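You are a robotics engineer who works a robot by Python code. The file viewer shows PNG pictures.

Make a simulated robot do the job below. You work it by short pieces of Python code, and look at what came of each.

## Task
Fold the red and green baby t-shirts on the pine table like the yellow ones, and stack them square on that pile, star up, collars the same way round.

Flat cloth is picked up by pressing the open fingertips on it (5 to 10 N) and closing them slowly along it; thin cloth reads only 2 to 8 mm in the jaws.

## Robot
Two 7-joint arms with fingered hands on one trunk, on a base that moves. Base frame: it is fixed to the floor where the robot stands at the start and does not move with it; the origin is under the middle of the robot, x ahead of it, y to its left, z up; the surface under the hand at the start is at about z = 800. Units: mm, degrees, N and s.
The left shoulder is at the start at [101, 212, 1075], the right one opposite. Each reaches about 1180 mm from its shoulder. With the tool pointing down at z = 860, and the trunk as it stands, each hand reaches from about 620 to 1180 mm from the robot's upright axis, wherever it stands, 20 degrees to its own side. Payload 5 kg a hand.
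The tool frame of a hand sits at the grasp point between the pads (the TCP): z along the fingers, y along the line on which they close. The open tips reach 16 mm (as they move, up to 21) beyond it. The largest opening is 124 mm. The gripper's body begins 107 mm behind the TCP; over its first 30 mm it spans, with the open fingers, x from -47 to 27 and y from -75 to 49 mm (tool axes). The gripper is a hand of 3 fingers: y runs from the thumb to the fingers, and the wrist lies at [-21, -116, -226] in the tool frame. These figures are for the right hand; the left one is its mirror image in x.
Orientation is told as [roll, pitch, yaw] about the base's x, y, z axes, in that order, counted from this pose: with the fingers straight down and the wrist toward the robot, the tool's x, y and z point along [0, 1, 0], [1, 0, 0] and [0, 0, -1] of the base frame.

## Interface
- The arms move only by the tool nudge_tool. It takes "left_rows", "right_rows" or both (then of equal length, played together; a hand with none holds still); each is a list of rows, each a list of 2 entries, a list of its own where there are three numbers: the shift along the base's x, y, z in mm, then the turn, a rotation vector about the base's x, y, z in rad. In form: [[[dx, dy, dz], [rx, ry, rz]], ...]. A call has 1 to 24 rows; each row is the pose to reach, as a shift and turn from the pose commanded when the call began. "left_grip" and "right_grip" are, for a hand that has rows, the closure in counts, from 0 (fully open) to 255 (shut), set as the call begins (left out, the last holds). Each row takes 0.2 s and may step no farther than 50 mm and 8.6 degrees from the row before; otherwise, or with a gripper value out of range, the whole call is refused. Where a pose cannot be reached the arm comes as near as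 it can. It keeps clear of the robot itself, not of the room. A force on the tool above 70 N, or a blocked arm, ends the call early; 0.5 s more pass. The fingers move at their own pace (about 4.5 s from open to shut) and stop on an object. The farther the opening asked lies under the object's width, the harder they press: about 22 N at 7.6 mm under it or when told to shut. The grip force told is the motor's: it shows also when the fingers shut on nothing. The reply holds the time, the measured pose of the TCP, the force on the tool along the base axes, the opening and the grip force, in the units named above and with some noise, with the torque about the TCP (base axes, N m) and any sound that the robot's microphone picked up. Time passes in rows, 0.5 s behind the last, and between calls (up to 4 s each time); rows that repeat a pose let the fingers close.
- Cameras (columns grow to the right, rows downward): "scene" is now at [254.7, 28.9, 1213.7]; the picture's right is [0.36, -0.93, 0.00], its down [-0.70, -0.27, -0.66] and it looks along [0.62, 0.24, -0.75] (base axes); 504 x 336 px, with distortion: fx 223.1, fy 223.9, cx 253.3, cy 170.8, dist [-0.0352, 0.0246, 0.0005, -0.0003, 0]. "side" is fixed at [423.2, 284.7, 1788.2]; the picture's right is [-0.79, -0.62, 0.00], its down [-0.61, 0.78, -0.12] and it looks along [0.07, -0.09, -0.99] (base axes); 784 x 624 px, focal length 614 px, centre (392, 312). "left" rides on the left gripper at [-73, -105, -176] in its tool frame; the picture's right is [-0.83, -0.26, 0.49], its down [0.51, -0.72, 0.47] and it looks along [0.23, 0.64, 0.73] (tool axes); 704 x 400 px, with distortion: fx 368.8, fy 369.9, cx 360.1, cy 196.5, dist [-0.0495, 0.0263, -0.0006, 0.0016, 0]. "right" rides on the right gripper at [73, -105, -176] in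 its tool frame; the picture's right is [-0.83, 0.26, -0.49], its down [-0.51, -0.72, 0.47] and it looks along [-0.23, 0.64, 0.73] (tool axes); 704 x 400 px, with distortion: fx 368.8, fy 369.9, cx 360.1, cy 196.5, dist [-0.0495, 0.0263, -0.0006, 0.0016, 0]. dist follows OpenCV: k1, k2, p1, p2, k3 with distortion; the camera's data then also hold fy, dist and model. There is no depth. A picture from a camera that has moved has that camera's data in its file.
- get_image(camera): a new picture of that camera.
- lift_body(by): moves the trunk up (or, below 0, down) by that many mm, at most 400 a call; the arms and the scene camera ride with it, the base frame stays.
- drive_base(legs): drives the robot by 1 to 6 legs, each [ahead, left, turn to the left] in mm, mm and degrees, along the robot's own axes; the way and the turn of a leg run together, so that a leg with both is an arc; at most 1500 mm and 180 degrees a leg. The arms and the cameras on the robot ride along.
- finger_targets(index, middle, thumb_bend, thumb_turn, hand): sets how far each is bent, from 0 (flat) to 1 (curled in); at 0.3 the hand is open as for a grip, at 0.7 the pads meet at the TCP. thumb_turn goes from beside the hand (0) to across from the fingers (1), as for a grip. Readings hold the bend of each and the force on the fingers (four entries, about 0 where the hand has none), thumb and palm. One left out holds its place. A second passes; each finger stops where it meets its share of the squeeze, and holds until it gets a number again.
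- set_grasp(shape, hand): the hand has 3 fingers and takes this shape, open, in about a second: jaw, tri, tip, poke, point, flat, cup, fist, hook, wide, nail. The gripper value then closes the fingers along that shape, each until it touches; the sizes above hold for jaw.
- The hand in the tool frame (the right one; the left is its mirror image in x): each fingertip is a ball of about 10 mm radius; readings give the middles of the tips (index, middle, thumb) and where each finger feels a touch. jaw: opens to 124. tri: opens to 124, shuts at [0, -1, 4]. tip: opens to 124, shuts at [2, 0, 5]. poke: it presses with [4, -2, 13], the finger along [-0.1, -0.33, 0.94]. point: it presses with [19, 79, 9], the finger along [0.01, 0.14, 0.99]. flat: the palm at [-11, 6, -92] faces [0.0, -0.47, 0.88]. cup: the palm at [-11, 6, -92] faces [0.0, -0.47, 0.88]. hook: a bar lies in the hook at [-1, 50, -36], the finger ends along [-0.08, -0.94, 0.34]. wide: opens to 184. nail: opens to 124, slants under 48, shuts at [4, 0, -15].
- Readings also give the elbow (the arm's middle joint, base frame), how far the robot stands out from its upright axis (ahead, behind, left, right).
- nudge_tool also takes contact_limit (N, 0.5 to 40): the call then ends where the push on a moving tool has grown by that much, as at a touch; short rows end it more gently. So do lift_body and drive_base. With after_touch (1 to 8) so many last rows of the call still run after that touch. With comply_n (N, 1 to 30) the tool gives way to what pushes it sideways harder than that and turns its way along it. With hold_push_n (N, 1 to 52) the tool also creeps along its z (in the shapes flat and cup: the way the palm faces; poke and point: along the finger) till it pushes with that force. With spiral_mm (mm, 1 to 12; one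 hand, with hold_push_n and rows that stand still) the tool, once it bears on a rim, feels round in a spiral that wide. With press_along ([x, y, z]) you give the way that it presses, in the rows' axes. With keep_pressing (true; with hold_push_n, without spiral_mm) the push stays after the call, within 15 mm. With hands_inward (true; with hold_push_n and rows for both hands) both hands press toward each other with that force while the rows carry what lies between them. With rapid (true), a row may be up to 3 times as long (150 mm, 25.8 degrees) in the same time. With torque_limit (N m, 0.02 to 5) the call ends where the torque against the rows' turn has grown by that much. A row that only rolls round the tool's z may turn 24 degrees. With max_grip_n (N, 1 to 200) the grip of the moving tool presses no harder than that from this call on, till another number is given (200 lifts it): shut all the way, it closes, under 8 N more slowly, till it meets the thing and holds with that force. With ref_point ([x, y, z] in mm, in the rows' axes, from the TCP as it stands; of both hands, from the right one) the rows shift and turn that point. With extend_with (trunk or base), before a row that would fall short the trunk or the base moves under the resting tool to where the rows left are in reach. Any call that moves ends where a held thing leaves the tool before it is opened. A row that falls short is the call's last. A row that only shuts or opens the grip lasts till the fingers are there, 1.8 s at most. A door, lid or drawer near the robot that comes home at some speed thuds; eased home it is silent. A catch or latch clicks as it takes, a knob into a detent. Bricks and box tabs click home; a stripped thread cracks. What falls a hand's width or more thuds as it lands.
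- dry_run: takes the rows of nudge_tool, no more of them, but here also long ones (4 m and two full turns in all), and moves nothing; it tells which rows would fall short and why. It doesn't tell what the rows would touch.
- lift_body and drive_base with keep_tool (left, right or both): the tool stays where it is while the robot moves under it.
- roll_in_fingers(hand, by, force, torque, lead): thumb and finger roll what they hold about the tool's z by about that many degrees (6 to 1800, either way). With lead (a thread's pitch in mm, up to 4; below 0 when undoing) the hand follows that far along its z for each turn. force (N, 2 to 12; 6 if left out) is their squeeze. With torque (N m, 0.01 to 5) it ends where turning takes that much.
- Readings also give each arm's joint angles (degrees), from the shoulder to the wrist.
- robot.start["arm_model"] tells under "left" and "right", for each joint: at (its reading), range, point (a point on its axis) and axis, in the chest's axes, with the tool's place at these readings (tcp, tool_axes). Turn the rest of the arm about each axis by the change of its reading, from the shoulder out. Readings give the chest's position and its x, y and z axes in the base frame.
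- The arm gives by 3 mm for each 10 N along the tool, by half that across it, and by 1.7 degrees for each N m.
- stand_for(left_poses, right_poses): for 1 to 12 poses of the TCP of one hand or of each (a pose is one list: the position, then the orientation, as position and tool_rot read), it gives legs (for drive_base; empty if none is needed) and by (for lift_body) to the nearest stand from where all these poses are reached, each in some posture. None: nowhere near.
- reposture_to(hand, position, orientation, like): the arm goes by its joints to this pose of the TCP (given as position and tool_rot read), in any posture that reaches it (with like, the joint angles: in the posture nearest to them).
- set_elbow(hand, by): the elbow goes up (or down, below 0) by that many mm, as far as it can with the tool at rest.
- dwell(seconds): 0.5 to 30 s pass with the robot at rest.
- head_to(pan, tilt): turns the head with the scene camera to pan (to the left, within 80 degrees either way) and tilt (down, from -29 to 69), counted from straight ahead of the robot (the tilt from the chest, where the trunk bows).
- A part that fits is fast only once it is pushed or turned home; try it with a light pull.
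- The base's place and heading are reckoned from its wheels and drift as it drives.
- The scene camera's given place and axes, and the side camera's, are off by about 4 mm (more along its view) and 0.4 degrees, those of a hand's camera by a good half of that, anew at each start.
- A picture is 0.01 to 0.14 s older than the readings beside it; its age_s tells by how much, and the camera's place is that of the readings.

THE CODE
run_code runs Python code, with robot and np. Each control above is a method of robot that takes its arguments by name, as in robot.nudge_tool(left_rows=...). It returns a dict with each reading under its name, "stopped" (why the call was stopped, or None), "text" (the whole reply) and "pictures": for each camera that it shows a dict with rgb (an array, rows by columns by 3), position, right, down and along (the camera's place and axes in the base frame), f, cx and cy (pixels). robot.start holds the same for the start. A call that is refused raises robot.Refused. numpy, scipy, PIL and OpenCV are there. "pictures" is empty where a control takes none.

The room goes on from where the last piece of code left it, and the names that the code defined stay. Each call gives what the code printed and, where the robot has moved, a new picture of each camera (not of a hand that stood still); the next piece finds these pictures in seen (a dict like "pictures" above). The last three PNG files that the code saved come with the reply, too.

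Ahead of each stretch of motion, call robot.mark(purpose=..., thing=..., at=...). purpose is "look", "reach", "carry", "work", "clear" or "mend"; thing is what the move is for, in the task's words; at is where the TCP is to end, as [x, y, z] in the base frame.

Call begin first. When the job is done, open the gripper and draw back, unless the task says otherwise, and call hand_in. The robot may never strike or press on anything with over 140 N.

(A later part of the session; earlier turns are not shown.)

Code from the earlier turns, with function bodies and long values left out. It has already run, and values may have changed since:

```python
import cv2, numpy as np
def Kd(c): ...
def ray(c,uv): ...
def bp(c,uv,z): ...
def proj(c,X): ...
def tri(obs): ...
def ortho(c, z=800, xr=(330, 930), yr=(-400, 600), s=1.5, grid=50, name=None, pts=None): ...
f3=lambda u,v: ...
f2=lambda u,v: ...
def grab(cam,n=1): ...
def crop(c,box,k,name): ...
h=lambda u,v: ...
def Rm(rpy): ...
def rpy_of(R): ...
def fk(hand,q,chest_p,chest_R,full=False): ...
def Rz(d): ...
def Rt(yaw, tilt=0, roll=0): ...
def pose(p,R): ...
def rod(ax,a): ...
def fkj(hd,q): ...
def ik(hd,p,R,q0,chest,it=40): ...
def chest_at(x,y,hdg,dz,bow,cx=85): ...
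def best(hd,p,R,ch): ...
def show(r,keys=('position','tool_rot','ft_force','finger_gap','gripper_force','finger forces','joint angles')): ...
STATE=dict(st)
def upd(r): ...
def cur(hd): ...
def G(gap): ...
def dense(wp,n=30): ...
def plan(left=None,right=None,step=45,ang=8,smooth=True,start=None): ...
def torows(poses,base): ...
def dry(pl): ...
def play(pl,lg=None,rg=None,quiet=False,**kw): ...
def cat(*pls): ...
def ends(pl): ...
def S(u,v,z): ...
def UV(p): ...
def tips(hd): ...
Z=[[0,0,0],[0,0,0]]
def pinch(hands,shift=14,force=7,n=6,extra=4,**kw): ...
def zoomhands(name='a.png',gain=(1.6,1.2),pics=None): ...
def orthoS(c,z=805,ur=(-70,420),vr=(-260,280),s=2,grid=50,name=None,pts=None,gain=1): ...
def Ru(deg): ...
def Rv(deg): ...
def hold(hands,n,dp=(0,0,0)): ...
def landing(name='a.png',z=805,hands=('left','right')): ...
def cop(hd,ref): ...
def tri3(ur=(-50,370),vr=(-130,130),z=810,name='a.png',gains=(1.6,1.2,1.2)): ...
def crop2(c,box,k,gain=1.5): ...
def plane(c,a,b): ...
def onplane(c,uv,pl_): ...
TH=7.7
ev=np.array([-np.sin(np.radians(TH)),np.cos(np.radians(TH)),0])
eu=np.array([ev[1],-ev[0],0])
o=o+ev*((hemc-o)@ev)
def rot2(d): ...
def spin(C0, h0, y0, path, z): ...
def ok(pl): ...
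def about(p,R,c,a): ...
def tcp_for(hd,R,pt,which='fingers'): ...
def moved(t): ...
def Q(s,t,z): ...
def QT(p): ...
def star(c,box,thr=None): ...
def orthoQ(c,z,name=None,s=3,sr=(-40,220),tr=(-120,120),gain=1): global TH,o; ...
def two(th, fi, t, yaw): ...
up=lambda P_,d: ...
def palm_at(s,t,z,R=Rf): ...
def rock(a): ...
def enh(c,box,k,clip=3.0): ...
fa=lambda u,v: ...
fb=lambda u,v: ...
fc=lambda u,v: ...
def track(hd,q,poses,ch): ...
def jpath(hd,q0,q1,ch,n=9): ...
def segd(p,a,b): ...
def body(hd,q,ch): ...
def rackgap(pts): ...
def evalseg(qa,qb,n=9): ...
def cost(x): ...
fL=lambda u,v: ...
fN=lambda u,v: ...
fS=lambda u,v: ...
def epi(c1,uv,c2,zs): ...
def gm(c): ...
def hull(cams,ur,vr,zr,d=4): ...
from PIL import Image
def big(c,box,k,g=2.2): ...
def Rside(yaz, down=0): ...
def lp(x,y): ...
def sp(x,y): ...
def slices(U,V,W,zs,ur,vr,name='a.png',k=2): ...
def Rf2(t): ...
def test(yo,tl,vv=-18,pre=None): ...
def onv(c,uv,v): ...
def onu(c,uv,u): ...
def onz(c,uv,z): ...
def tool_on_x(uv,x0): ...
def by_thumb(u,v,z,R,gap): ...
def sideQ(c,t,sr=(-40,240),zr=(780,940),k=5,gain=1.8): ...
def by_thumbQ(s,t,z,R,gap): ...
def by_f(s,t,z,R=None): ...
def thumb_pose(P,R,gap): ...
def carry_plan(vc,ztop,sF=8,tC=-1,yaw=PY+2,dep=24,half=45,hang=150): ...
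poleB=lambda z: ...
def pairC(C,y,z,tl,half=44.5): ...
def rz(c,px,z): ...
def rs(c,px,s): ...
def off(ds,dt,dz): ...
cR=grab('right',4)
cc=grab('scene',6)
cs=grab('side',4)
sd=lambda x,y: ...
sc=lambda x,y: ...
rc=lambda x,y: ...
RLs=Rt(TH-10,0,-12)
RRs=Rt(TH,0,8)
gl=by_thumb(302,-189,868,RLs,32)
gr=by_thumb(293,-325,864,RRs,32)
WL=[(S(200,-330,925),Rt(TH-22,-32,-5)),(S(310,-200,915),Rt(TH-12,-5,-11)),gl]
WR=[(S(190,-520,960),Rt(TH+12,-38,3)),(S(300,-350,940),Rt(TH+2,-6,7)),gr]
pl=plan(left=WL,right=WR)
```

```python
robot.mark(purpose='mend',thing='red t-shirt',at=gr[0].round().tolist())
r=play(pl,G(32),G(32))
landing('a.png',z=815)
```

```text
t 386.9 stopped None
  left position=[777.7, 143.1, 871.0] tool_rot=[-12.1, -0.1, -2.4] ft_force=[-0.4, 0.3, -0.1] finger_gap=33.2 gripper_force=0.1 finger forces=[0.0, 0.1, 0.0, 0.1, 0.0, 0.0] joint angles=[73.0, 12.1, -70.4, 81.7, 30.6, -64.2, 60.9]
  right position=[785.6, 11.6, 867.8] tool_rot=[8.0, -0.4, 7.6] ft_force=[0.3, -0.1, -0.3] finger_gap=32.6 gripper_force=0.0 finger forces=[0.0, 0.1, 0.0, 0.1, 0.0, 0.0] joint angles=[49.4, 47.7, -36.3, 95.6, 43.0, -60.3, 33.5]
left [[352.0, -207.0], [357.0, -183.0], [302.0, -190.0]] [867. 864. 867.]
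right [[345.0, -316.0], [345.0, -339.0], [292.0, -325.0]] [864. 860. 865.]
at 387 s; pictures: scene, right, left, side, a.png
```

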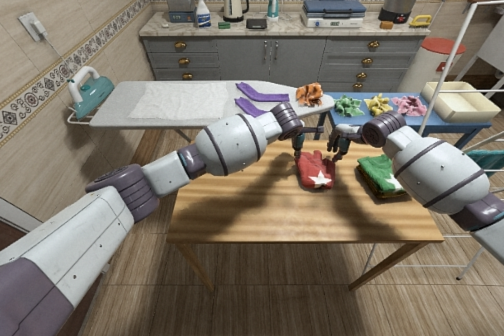

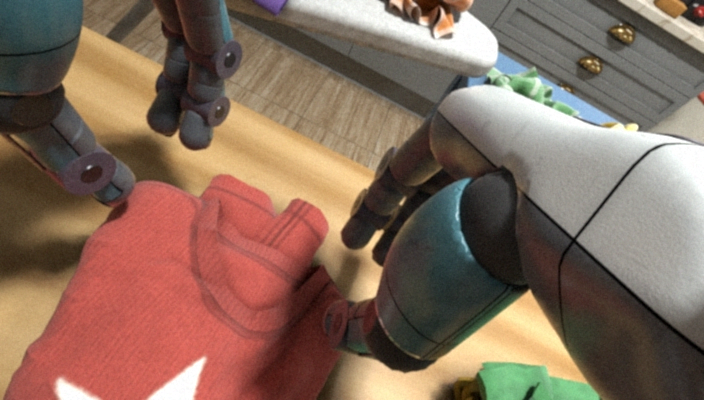

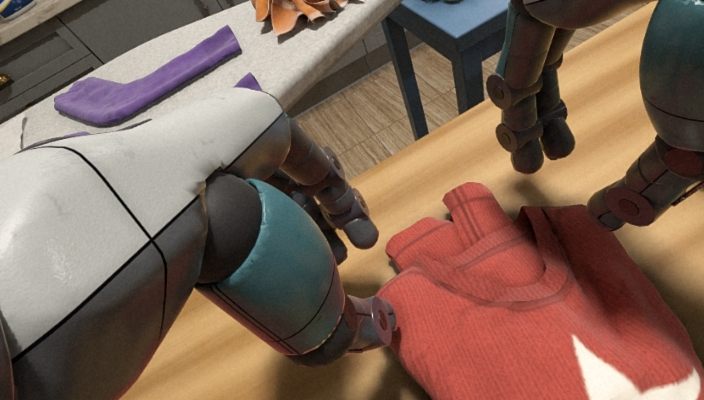

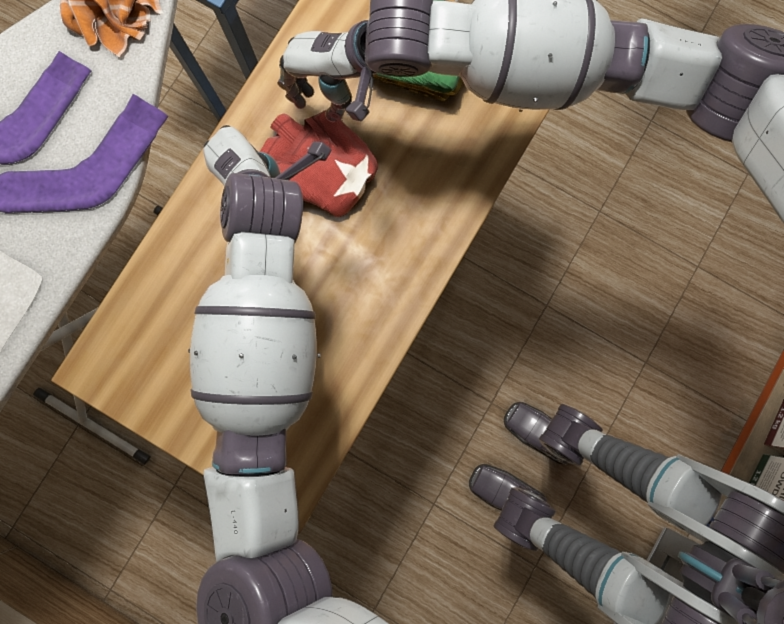

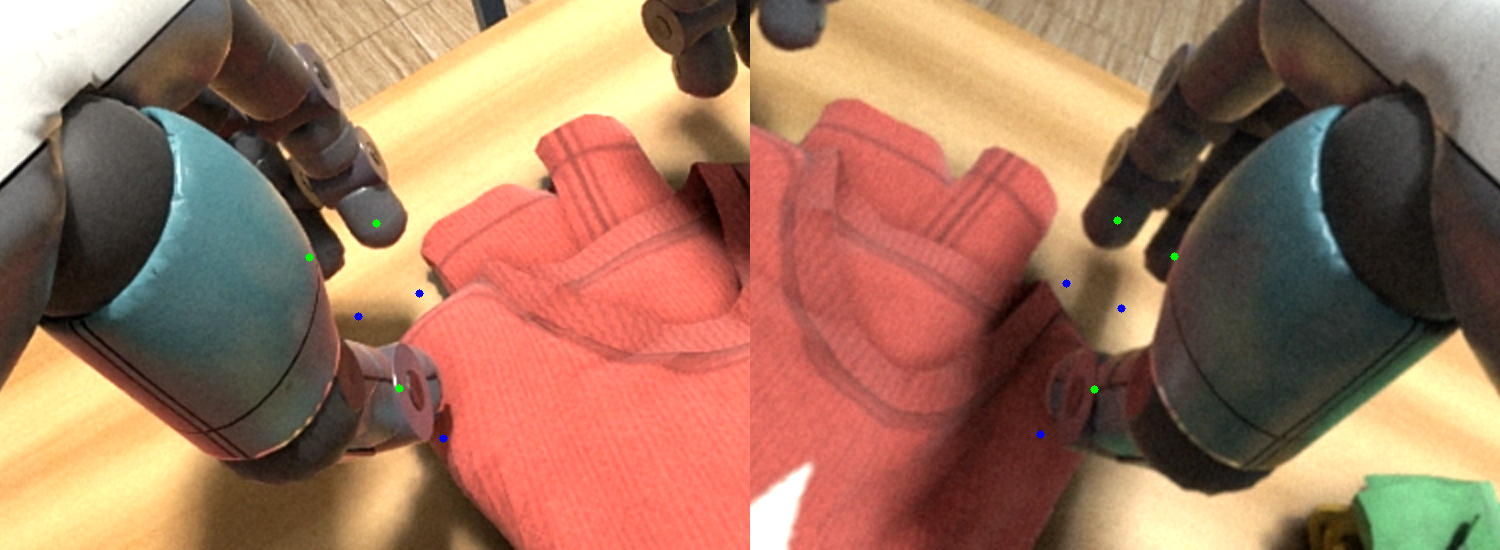

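```python
cL=grab('left',3); cR=grab('right',3)
ims=[orthoS(c,833,ur=(250,400),vr=(-360,-150),s=3.6,grid=20,gain=g_) for c,g_ in ((cL,1.4),(cR,1.1))]
Image.fromarray(np.hstack(ims)).save('a.png')
Image.fromarray(np.hstack([big(cL,(340,160,640,400),2.6,1.3),big(cR,(70,160,370,400),2.6,1.1)])).save('b.png')
print(UV(cL['position']),cL['position'][2],UV(cR['position']),cR['position'][2])
```

```text
[ 219.83001745 -209.19730774] 1057.9 [ 213.3223104  -276.73433276] 1051.8
at 387 s; pictures: a.png, b.png
```

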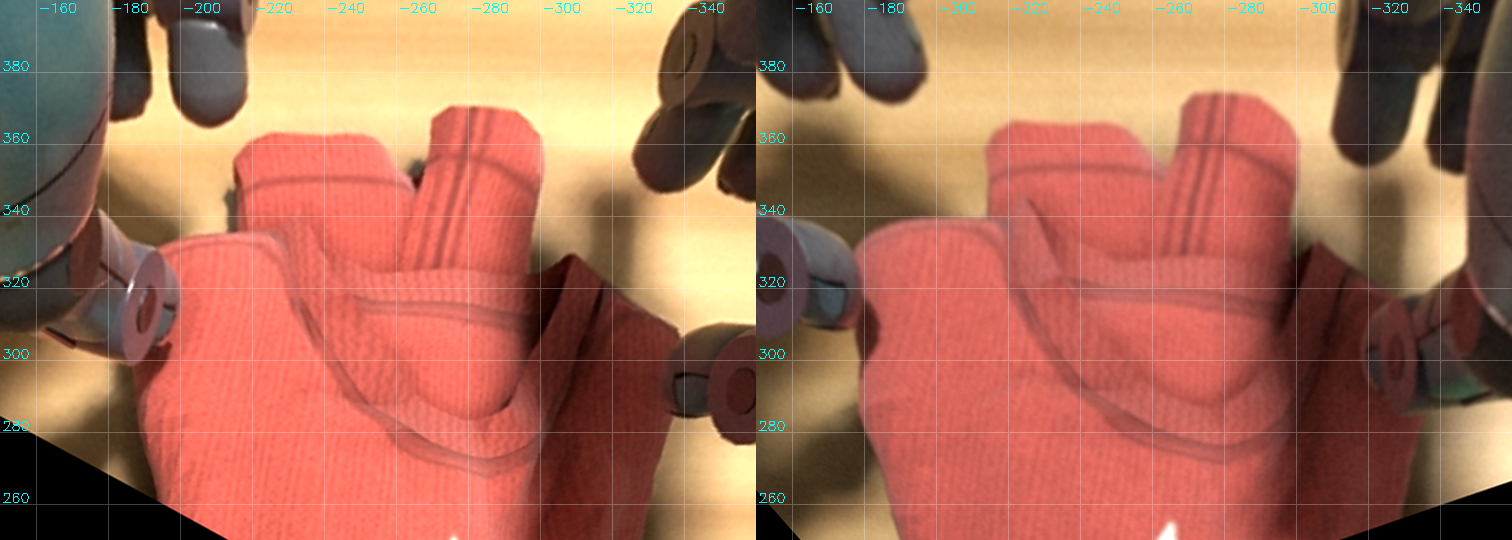

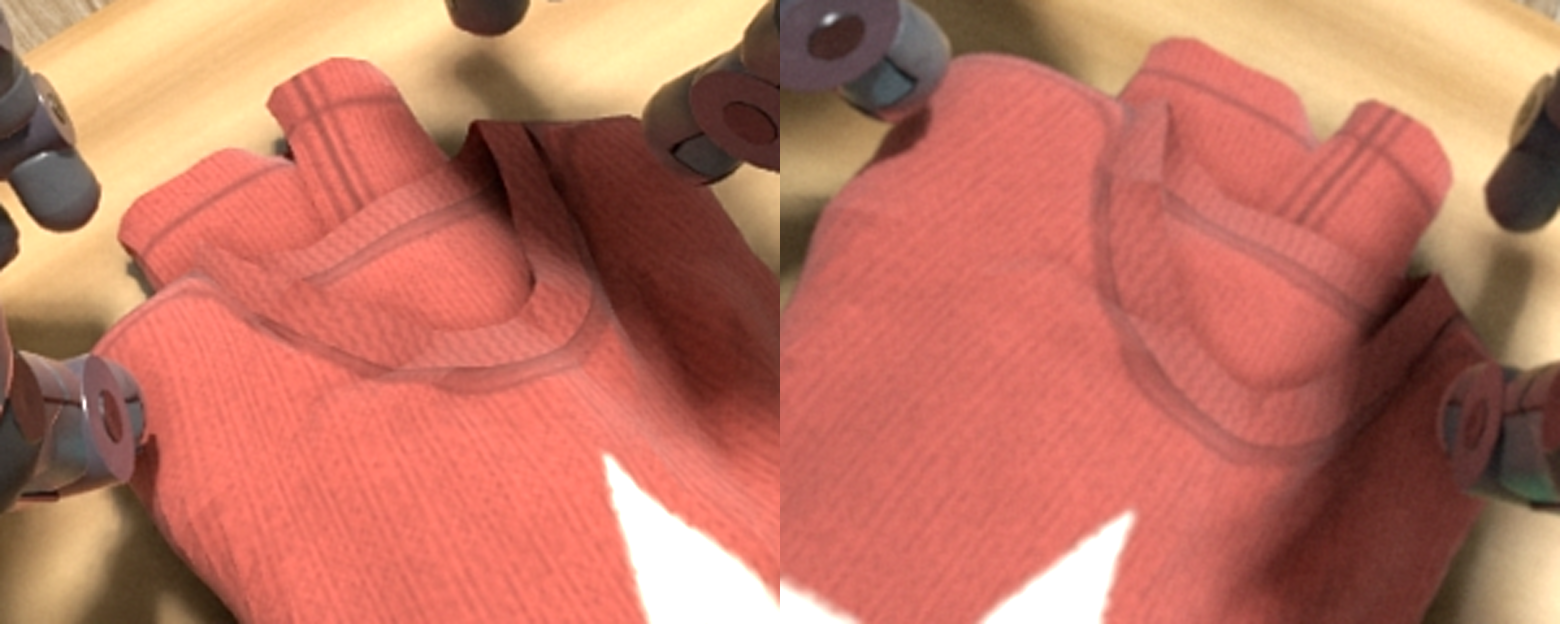

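```python
RLs=Rt(TH-3,-4,-15); RRs=Rt(TH,-2,8)
gl=by_thumb(301,-200,819,RLs,32); gr=by_thumb(292,-323,819,RRs,32)
ml=by_thumb(301,-200,850,RLs,32); mr=by_thumb(292,-323,845,RRs,32)
pl=plan(left=[ml,gl],right=[mr,gr],step=14,ang=5)
(a,Ra),(b,Rb)=pl['left'][-1],pl['right'][-1]
print(np.linalg.norm(a+Ra@np.array([-73,-105,-176])-b-Rb@np.array([73,-105,-176])))
if ok(pl):
    robot.mark(purpose='mend',thing='red t-shirt',at=gr[0].round().tolist())
    r=play(pl)
    if not r['stopped']:
        r=upd(robot.nudge_tool(left_rows=[Z]*4,right_rows=[Z]*4,hold_push_n=7)); show(r)
        for hd in ('left','right'): print(hd,UV(tips(hd)).round(0).tolist(),tips(hd)[:,2].round(0))
        cL=grab('left',2); cR=grab('right',2)
        Image.fromarray(np.hstack([big(cL,(280,130,640,400),2.1,1.4),big(cR,(70,130,430,400),2.1,1.2)])).save('b.png')
```

```text
56.46722292621499
dry: every row is in reach
left fingertips at the last pose, as now bent (base frame): [[803.0, 129.0, 823.0], [801.0, 152.0, 818.0], [750.0, 132.0, 818.0]]
right fingertips at the last pose, as now bent (base frame): [[809.0, 24.0, 821.0], [812.0, 2.0, 817.0], [758.0, 9.0, 820.0]]
t 388.3 stopped None
  left position=[776.8, 135.7, 823.5] tool_rot=[-14.8, -4.2, 4.9] ft_force=[-0.4, 0.1, 0.4] finger_gap=33.2 gripper_force=0.0 finger forces=[0.0, 0.1, 0.1, 0.0, 0.0, 0.0] joint angles=[67.8, 11.1, -71.0, 80.7, 18.5, -61.0, 71.8]
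  right position=[785.0, 11.8, 823.2] tool_rot=[8.0, -2.1, 7.7] ft_force=[0.2, 0.1, -0.4] finger_gap=32.6 gripper_force=0.0 finger forces=[0.1, 0.0, 0.1, 0.0, 0.0, 0.0] joint angles=[46.3, 46.4, -36.6, 93.2, 39.8, -54.8, 33.4]
t 389.7 stopped None
  left position=[777.0, 134.0, 819.0] tool_rot=[-14.9, -4.0, 4.8] ft_force=[-1.2, 1.3, 6.5] finger_gap=34.0 gripper_force=0.0 finger forces=[0.0, 0.1, 0.1, 0.0, 0.0, 0.1] joint angles=[67.6, 10.7, -71.0, 79.8, 18.5, -60.4, 71.7]
  right position=[783.9, 13.1, 818.7] tool_rot=[8.0, -1.8, 7.7] ft_force=[-0.2, -1.6, 8.5] finger_gap=31.1 gripper_force=0.0 finger forces=[0.0, 0.0, 0.1, 0.0, 0.0, 0.0] joint angles=[46.3, 46.0, -36.8, 92.6, 39.8, -54.7, 33.1]
left [[352.0, -213.0], [354.0, -189.0], [300.0, -202.0]] [817. 813. 814.]
right [[344.0, -315.0], [344.0, -337.0], [292.0, -323.0]] [816. 812. 814.]
at 390 s; pictures: scene, right, left, side, b.png
```

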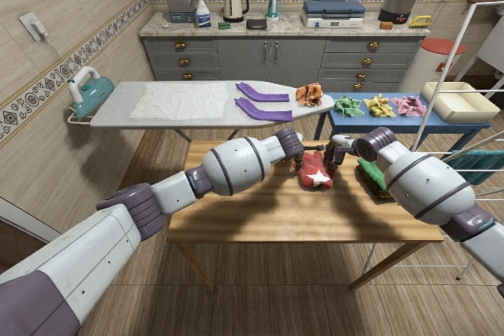

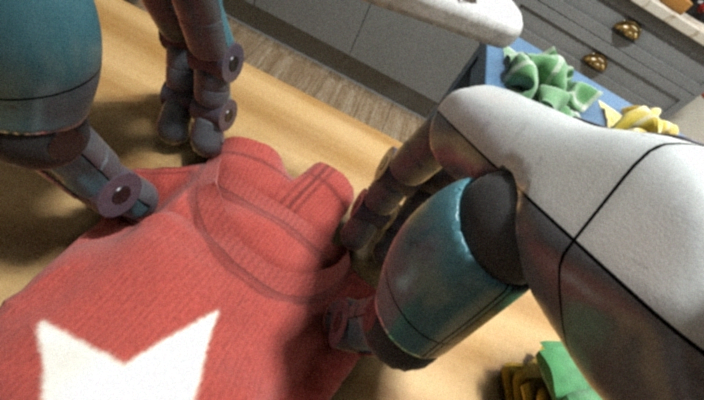

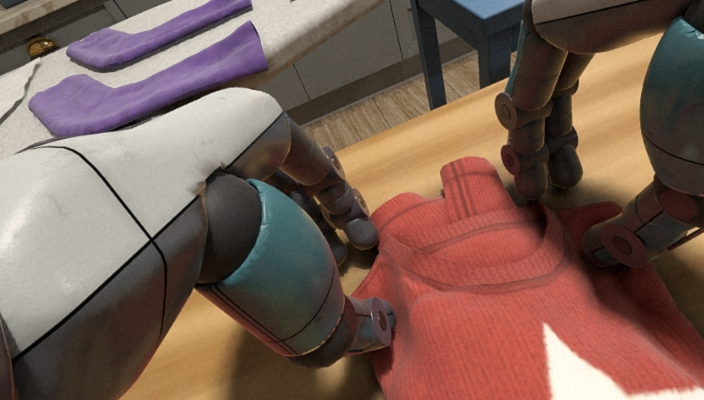

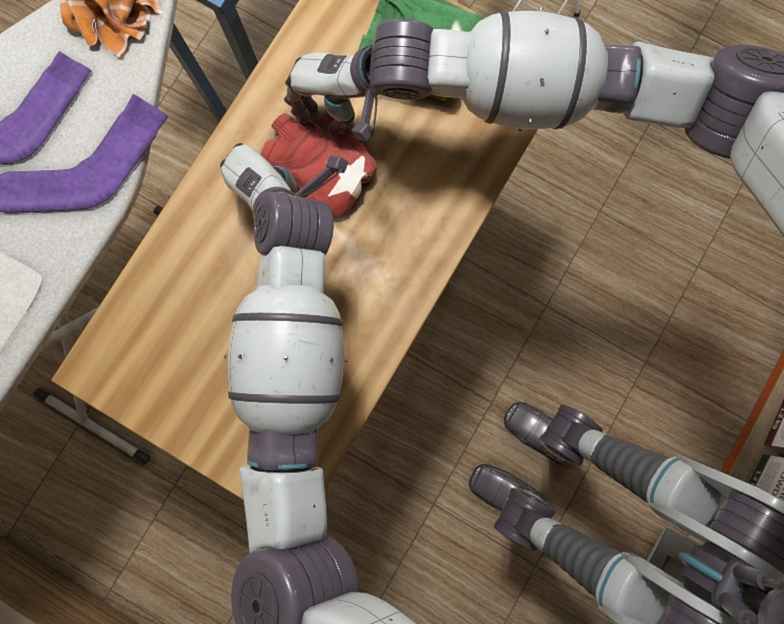

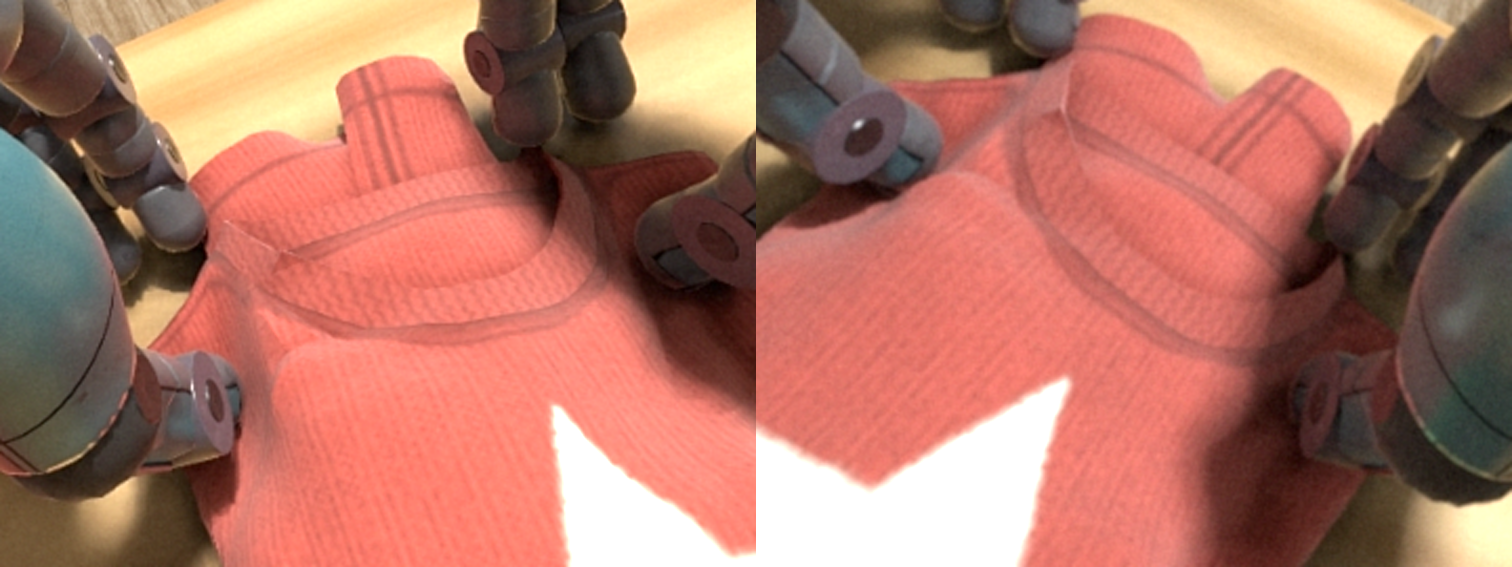

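```python
r=pinch(['left','right'],shift=14,force=7,max_grip_n=200)
if not r['stopped']:
    a,Ra=cur('left'); b,Rb=cur('right')
    d=lambda du,dv,dz: eu*du+ev*dv+np.array([0,0,dz])
    pl=plan(left=[(a+d(-3,0,25),Ra),(a+d(-40,4,85),Rt(TH-8,-12,-12))],right=[(b+d(-3,0,25),Rb),(b+d(-35,-4,85),Rt(TH+3,-10,8))],step=20)
    if ok(pl): r=play(pl)
    cL=grab('left',2); cR=grab('right',2)
    Image.fromarray(np.hstack([big(cL,(280,130,640,400),2.1,1.4),big(cR,(70,130,430,400),2.1,1.2)])).save('b.png')
```

```text
t 393.1 stopped None
  left position=[793.3, 133.7, 814.5] tool_rot=[-14.7, -4.6, 4.8] ft_force=[2.0, 0.1, 8.7] finger_gap=4.1 gripper_force=21.7 finger forces=[0.0, 10.2, 0.0, 0.0, 0.0, 0.1] joint angles=[68.0, 9.5, -70.7, 76.6, 18.4, -58.6, 70.6]
  right position=[798.5, 16.5, 817.6] tool_rot=[8.0, -2.0, 7.7] ft_force=[-1.1, 1.0, 6.5] finger_gap=0.0 gripper_force=21.6 finger forces=[0.0, 0.1, 0.1, 0.0, 0.0, 0.0] joint angles=[47.6, 44.7, -37.1, 90.3, 39.9, -54.3, 32.0]
dry: every row is in reach
left fingertips at the last pose, as now bent (base frame): [[761.0, 122.0, 895.0], [758.0, 147.0, 891.0], [749.0, 132.0, 894.0]]
right fingertips at the last pose, as now bent (base frame): [[767.0, 12.0, 895.0], [772.0, -7.0, 894.0], [755.0, 4.0, 894.0]]
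t 394.4 stopped stopped in row 4 (left hand): the held thing left the tool; the commanded pose is now the measured one
  left position=[770.1, 132.6, 867.0] tool_rot=[-13.5, -8.1, 2.4] ft_force=[-0.5, 0.2, 0.0] finger_gap=0.0 gripper_force=4.8 finger forces=[0.0, 0.1, 0.1, 0.1, 0.0, 0.1] joint angles=[69.0, 12.6, -70.9, 86.6, 16.4, -63.7, 71.2]
  right position=[779.7, 10.8, 871.0] tool_rot=[8.2, -6.2, 9.4] ft_force=[0.2, 0.0, -0.5] finger_gap=0.0 gripper_force=21.6 finger forces=[0.0, 0.0, 0.1, 0.1, 0.1, 0.1] joint angles=[45.2, 49.3, -34.2, 99.1, 40.1, -54.2, 33.7]
at 394 s; pictures: scene, right, left, side, b.png
```

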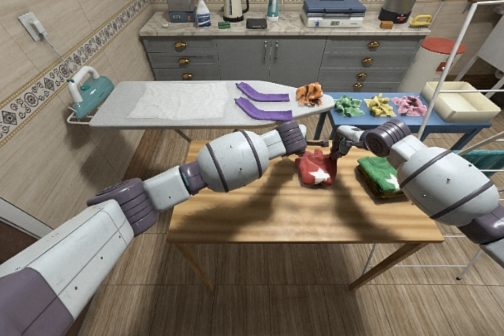

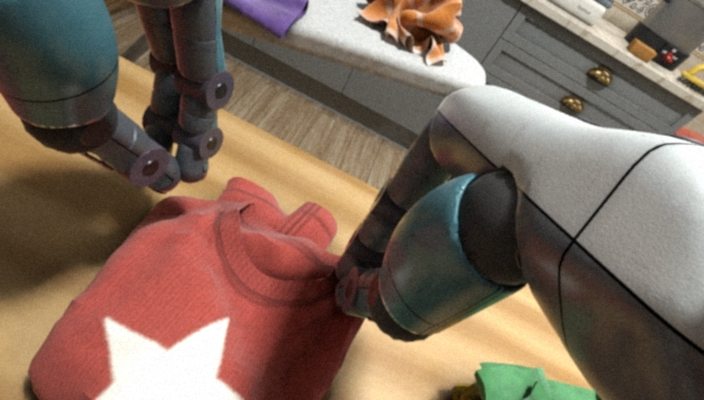

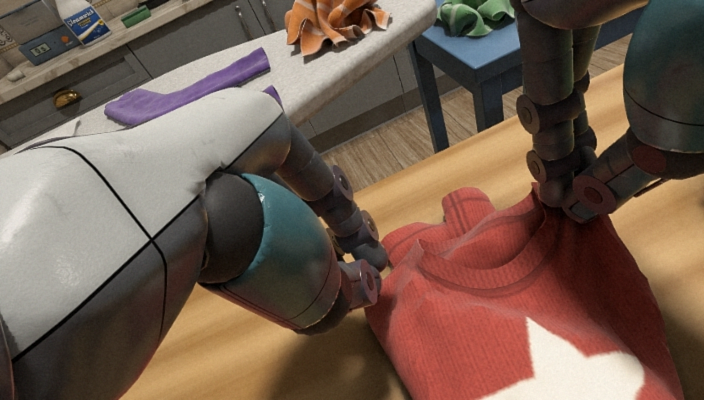

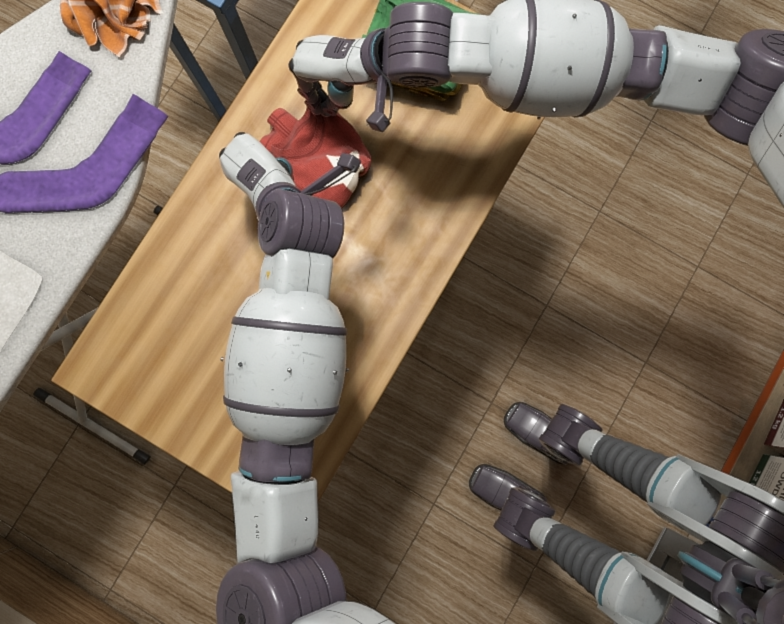

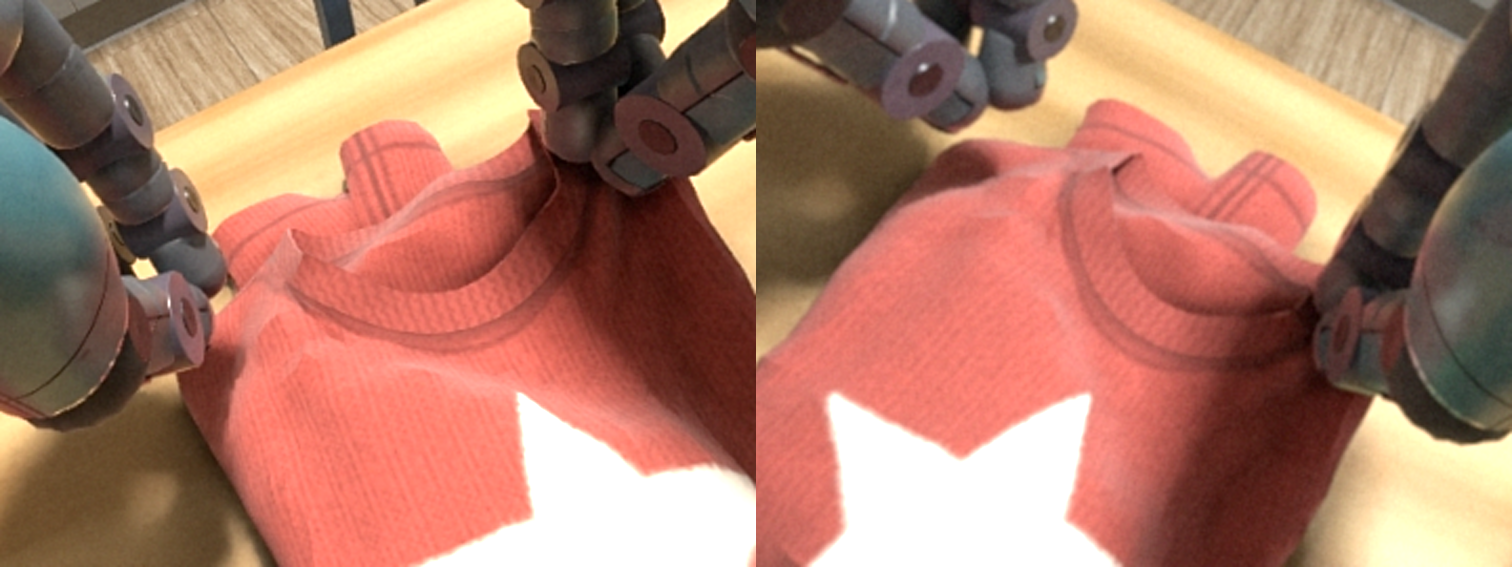

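```python
cL=grab('left',4); cR=grab('right',4)
Image.fromarray(np.hstack([big(cL,(340,190,500,400),4.8,1.6),big(cR,(90,140,250,350),4.8,1.2)])).save('b.png')
ims=[orthoS(c,840,ur=(230,400),vr=(-360,-150),s=3.6,grid=20,gain=g_) for c,g_ in ((cL,1.4),(cR,1.1))]
Image.fromarray(np.hstack(ims)).save('a.png')
print(UV(cL['position']),cL['position'][2],UV(cR['position']),cR['position'][2])
for hd in ('left','right'): print(hd,UV(tips(hd)).round(0).tolist(),tips(hd)[:,2].round(0))
```

```text
[ 188.09603667 -220.74955703] 1038.0 [ 187.91243006 -281.06884324] 1043.4
left [[327.0, -213.0], [327.0, -189.0], [317.0, -203.0]] [866. 861. 864.]
right [[316.0, -319.0], [318.0, -340.0], [304.0, -326.0]] [867. 864. 867.]
at 394 s; pictures: b.png, a.png
```

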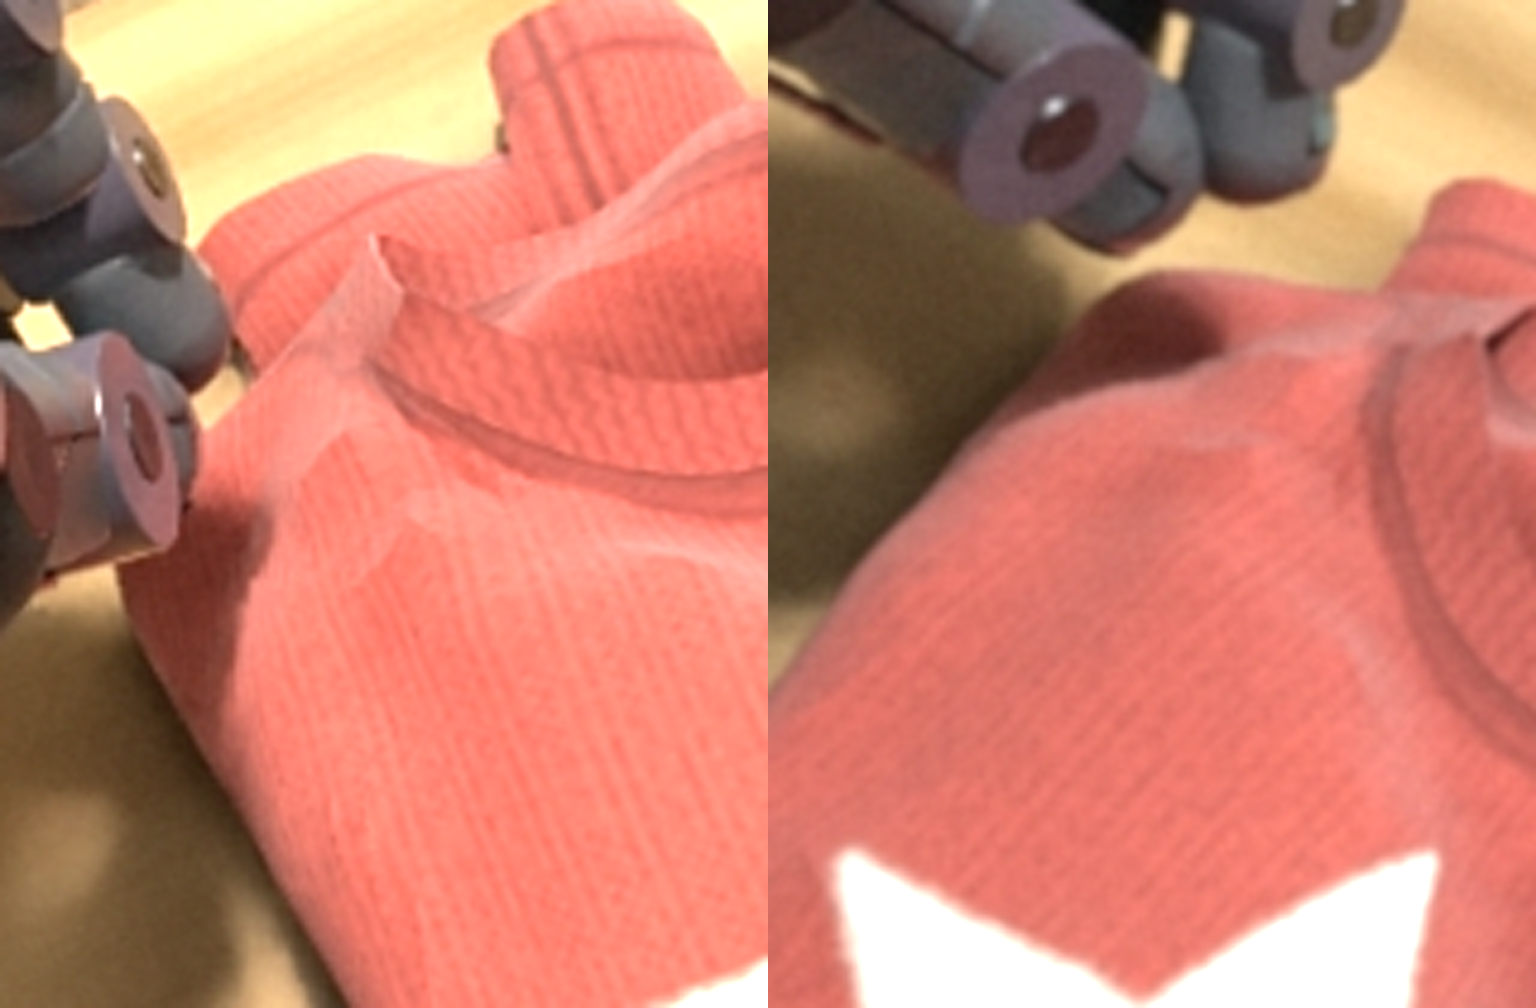

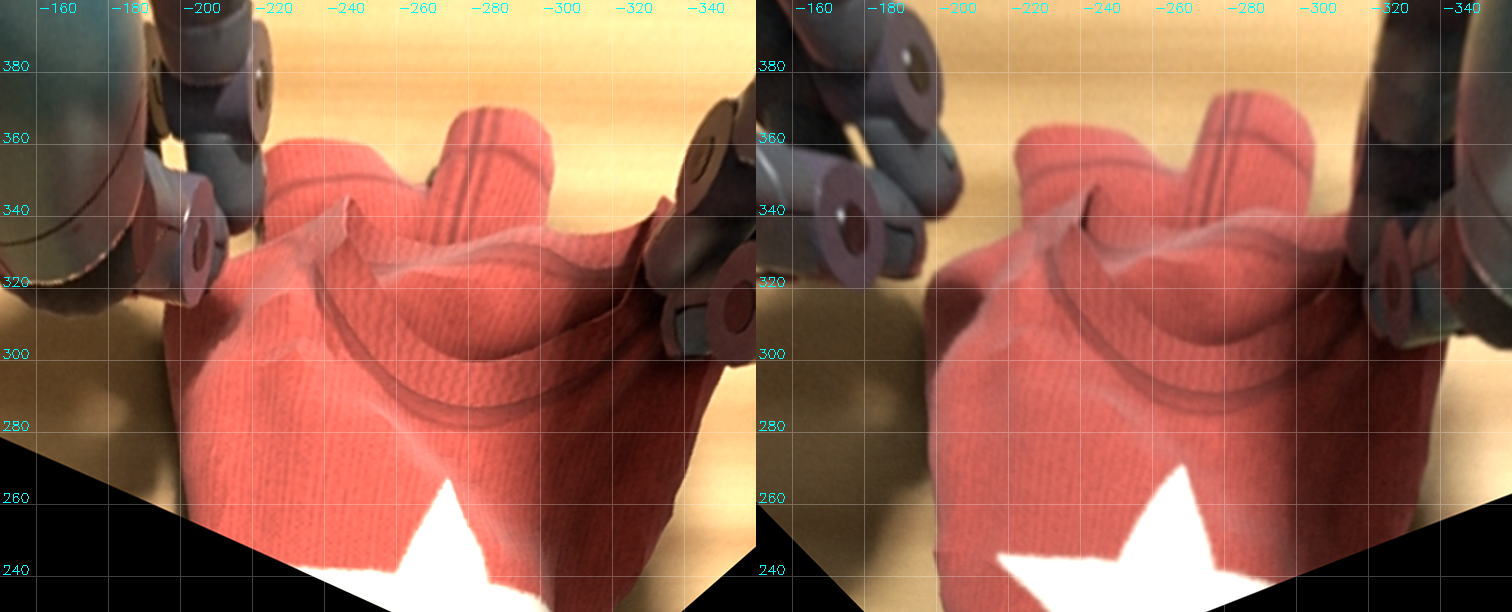

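```python
RL2=Rt(TH-14,-8,-6); RR2=Rt(TH+5,-10,8)
pl=plan(left=[(S(305,-200,925),Rt(TH-10,-8,-10)),(S(268,-203,975),RL2)],right=[(S(285,-324,908),Rt(TH+3,-8,8)),(S(242,-322,945),RR2)],step=18)
(a,Ra),(b,Rb)=pl['left'][-1],pl['right'][-1]
print(np.linalg.norm(a+Ra@np.array([-73,-105,-176])-b-Rb@np.array([73,-105,-176])))
if ok(pl):
    robot.mark(purpose='mend',thing='red t-shirt',at=b.round().tolist())
    r=play(pl,lg=G(44))
    cL=grab('left',3); cR=grab('right',3); cs=grab('side',3)
    Image.fromarray(np.hstack([big(cL,(280,130,640,400),2.1,1.4),big(cR,(40,130,400,400),2.1,1.2)])).save('b.png')
```

```text
74.8976624477005
dry: every row is in reach
left fingertips at the last pose, as now bent (base frame): [[724.0, 115.0, 974.0], [725.0, 139.0, 972.0], [714.0, 126.0, 973.0]]
right fingertips at the last pose, as now bent (base frame): [[710.0, 9.0, 942.0], [716.0, -10.0, 940.0], [699.0, 0.0, 941.0]]
t 396.4 stopped None
  left position=[717.3, 125.7, 975.4] tool_rot=[-5.8, -8.0, -6.1] ft_force=[-0.6, 0.0, -0.3] finger_gap=42.7 gripper_force=0.0 finger forces=[0.0, 0.0, 0.0, 0.0, 0.0, 0.1] joint angles=[75.7, 14.3, -71.0, 99.4, 23.5, -77.3, 63.8]
  right position=[707.7, 4.0, 945.1] tool_rot=[8.2, -10.0, 12.5] ft_force=[0.1, 0.1, -0.7] finger_gap=0.0 gripper_force=22.5 finger forces=[0.1, 0.1, 0.0, 0.0, 0.0, 0.0] joint angles=[38.6, 58.9, -28.8, 114.6, 41.8, -54.4, 38.5]
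at 397 s; pictures: scene, right, left, side, b.png
```

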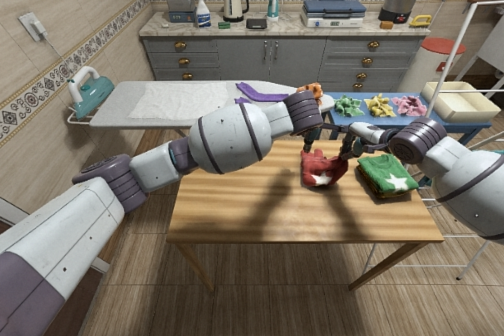

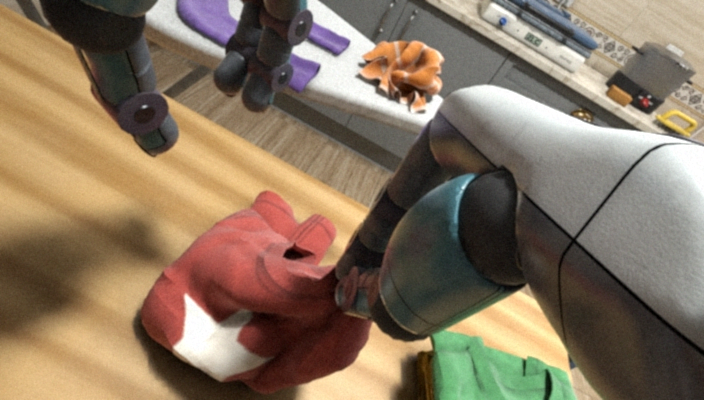

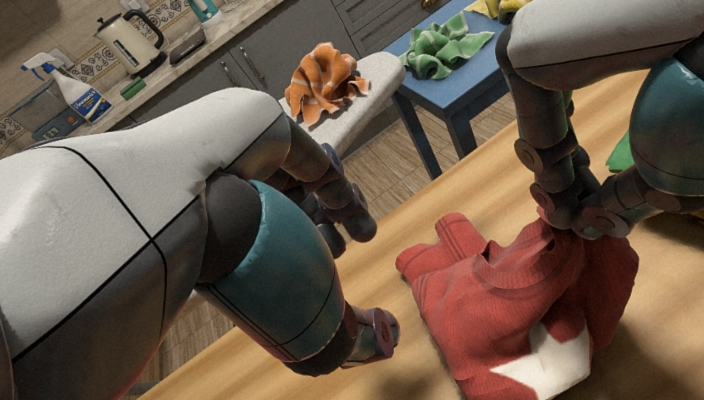

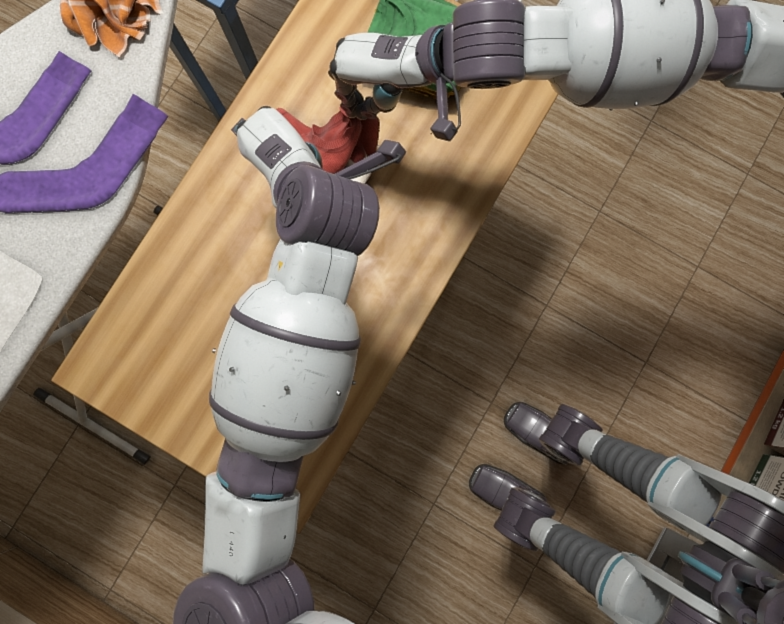

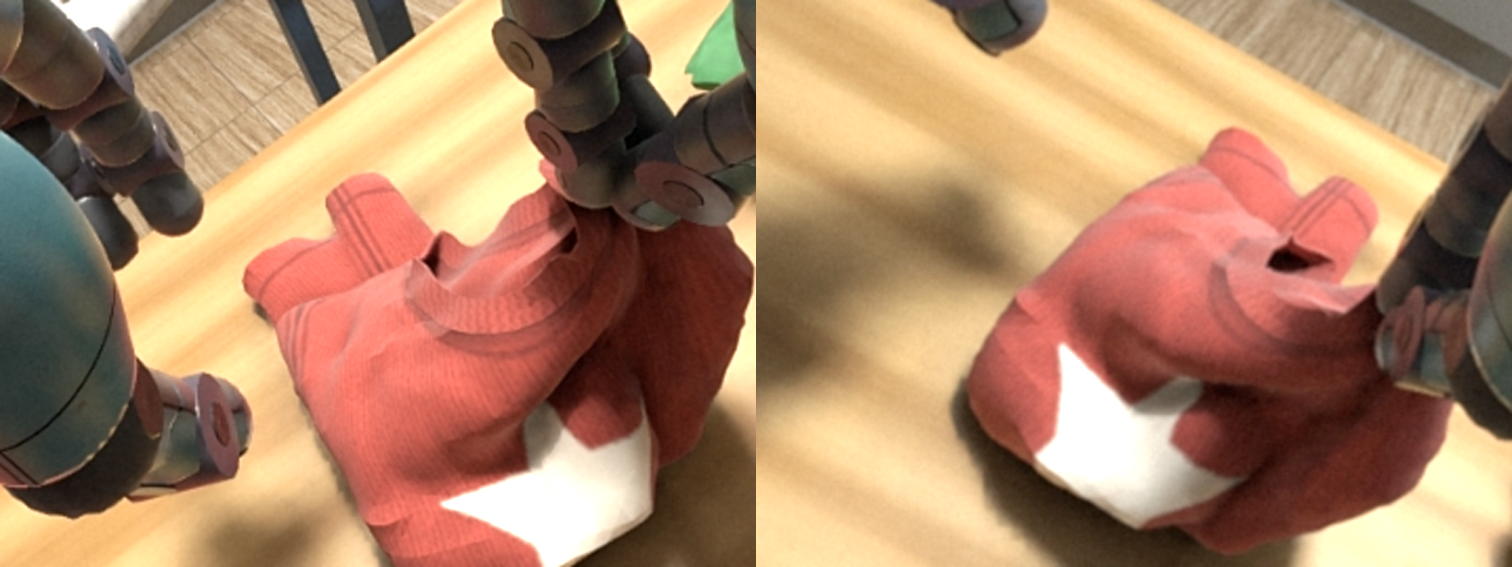

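```python
Image.fromarray(np.hstack([big(cL,(390,200,550,360),4.8,1.6),big(cR,(160,180,320,340),4.8,1.2)])).save('b.png')
Image.fromarray(big(cs,(255,90,395,190),8,1.2)).save('a.png')
cc=grab('scene',4); Image.fromarray(big(cc,(285,130,365,200),14,1.1)).save('c.png')
```

```text
at 397 s; pictures: b.png, a.png, c.png
```

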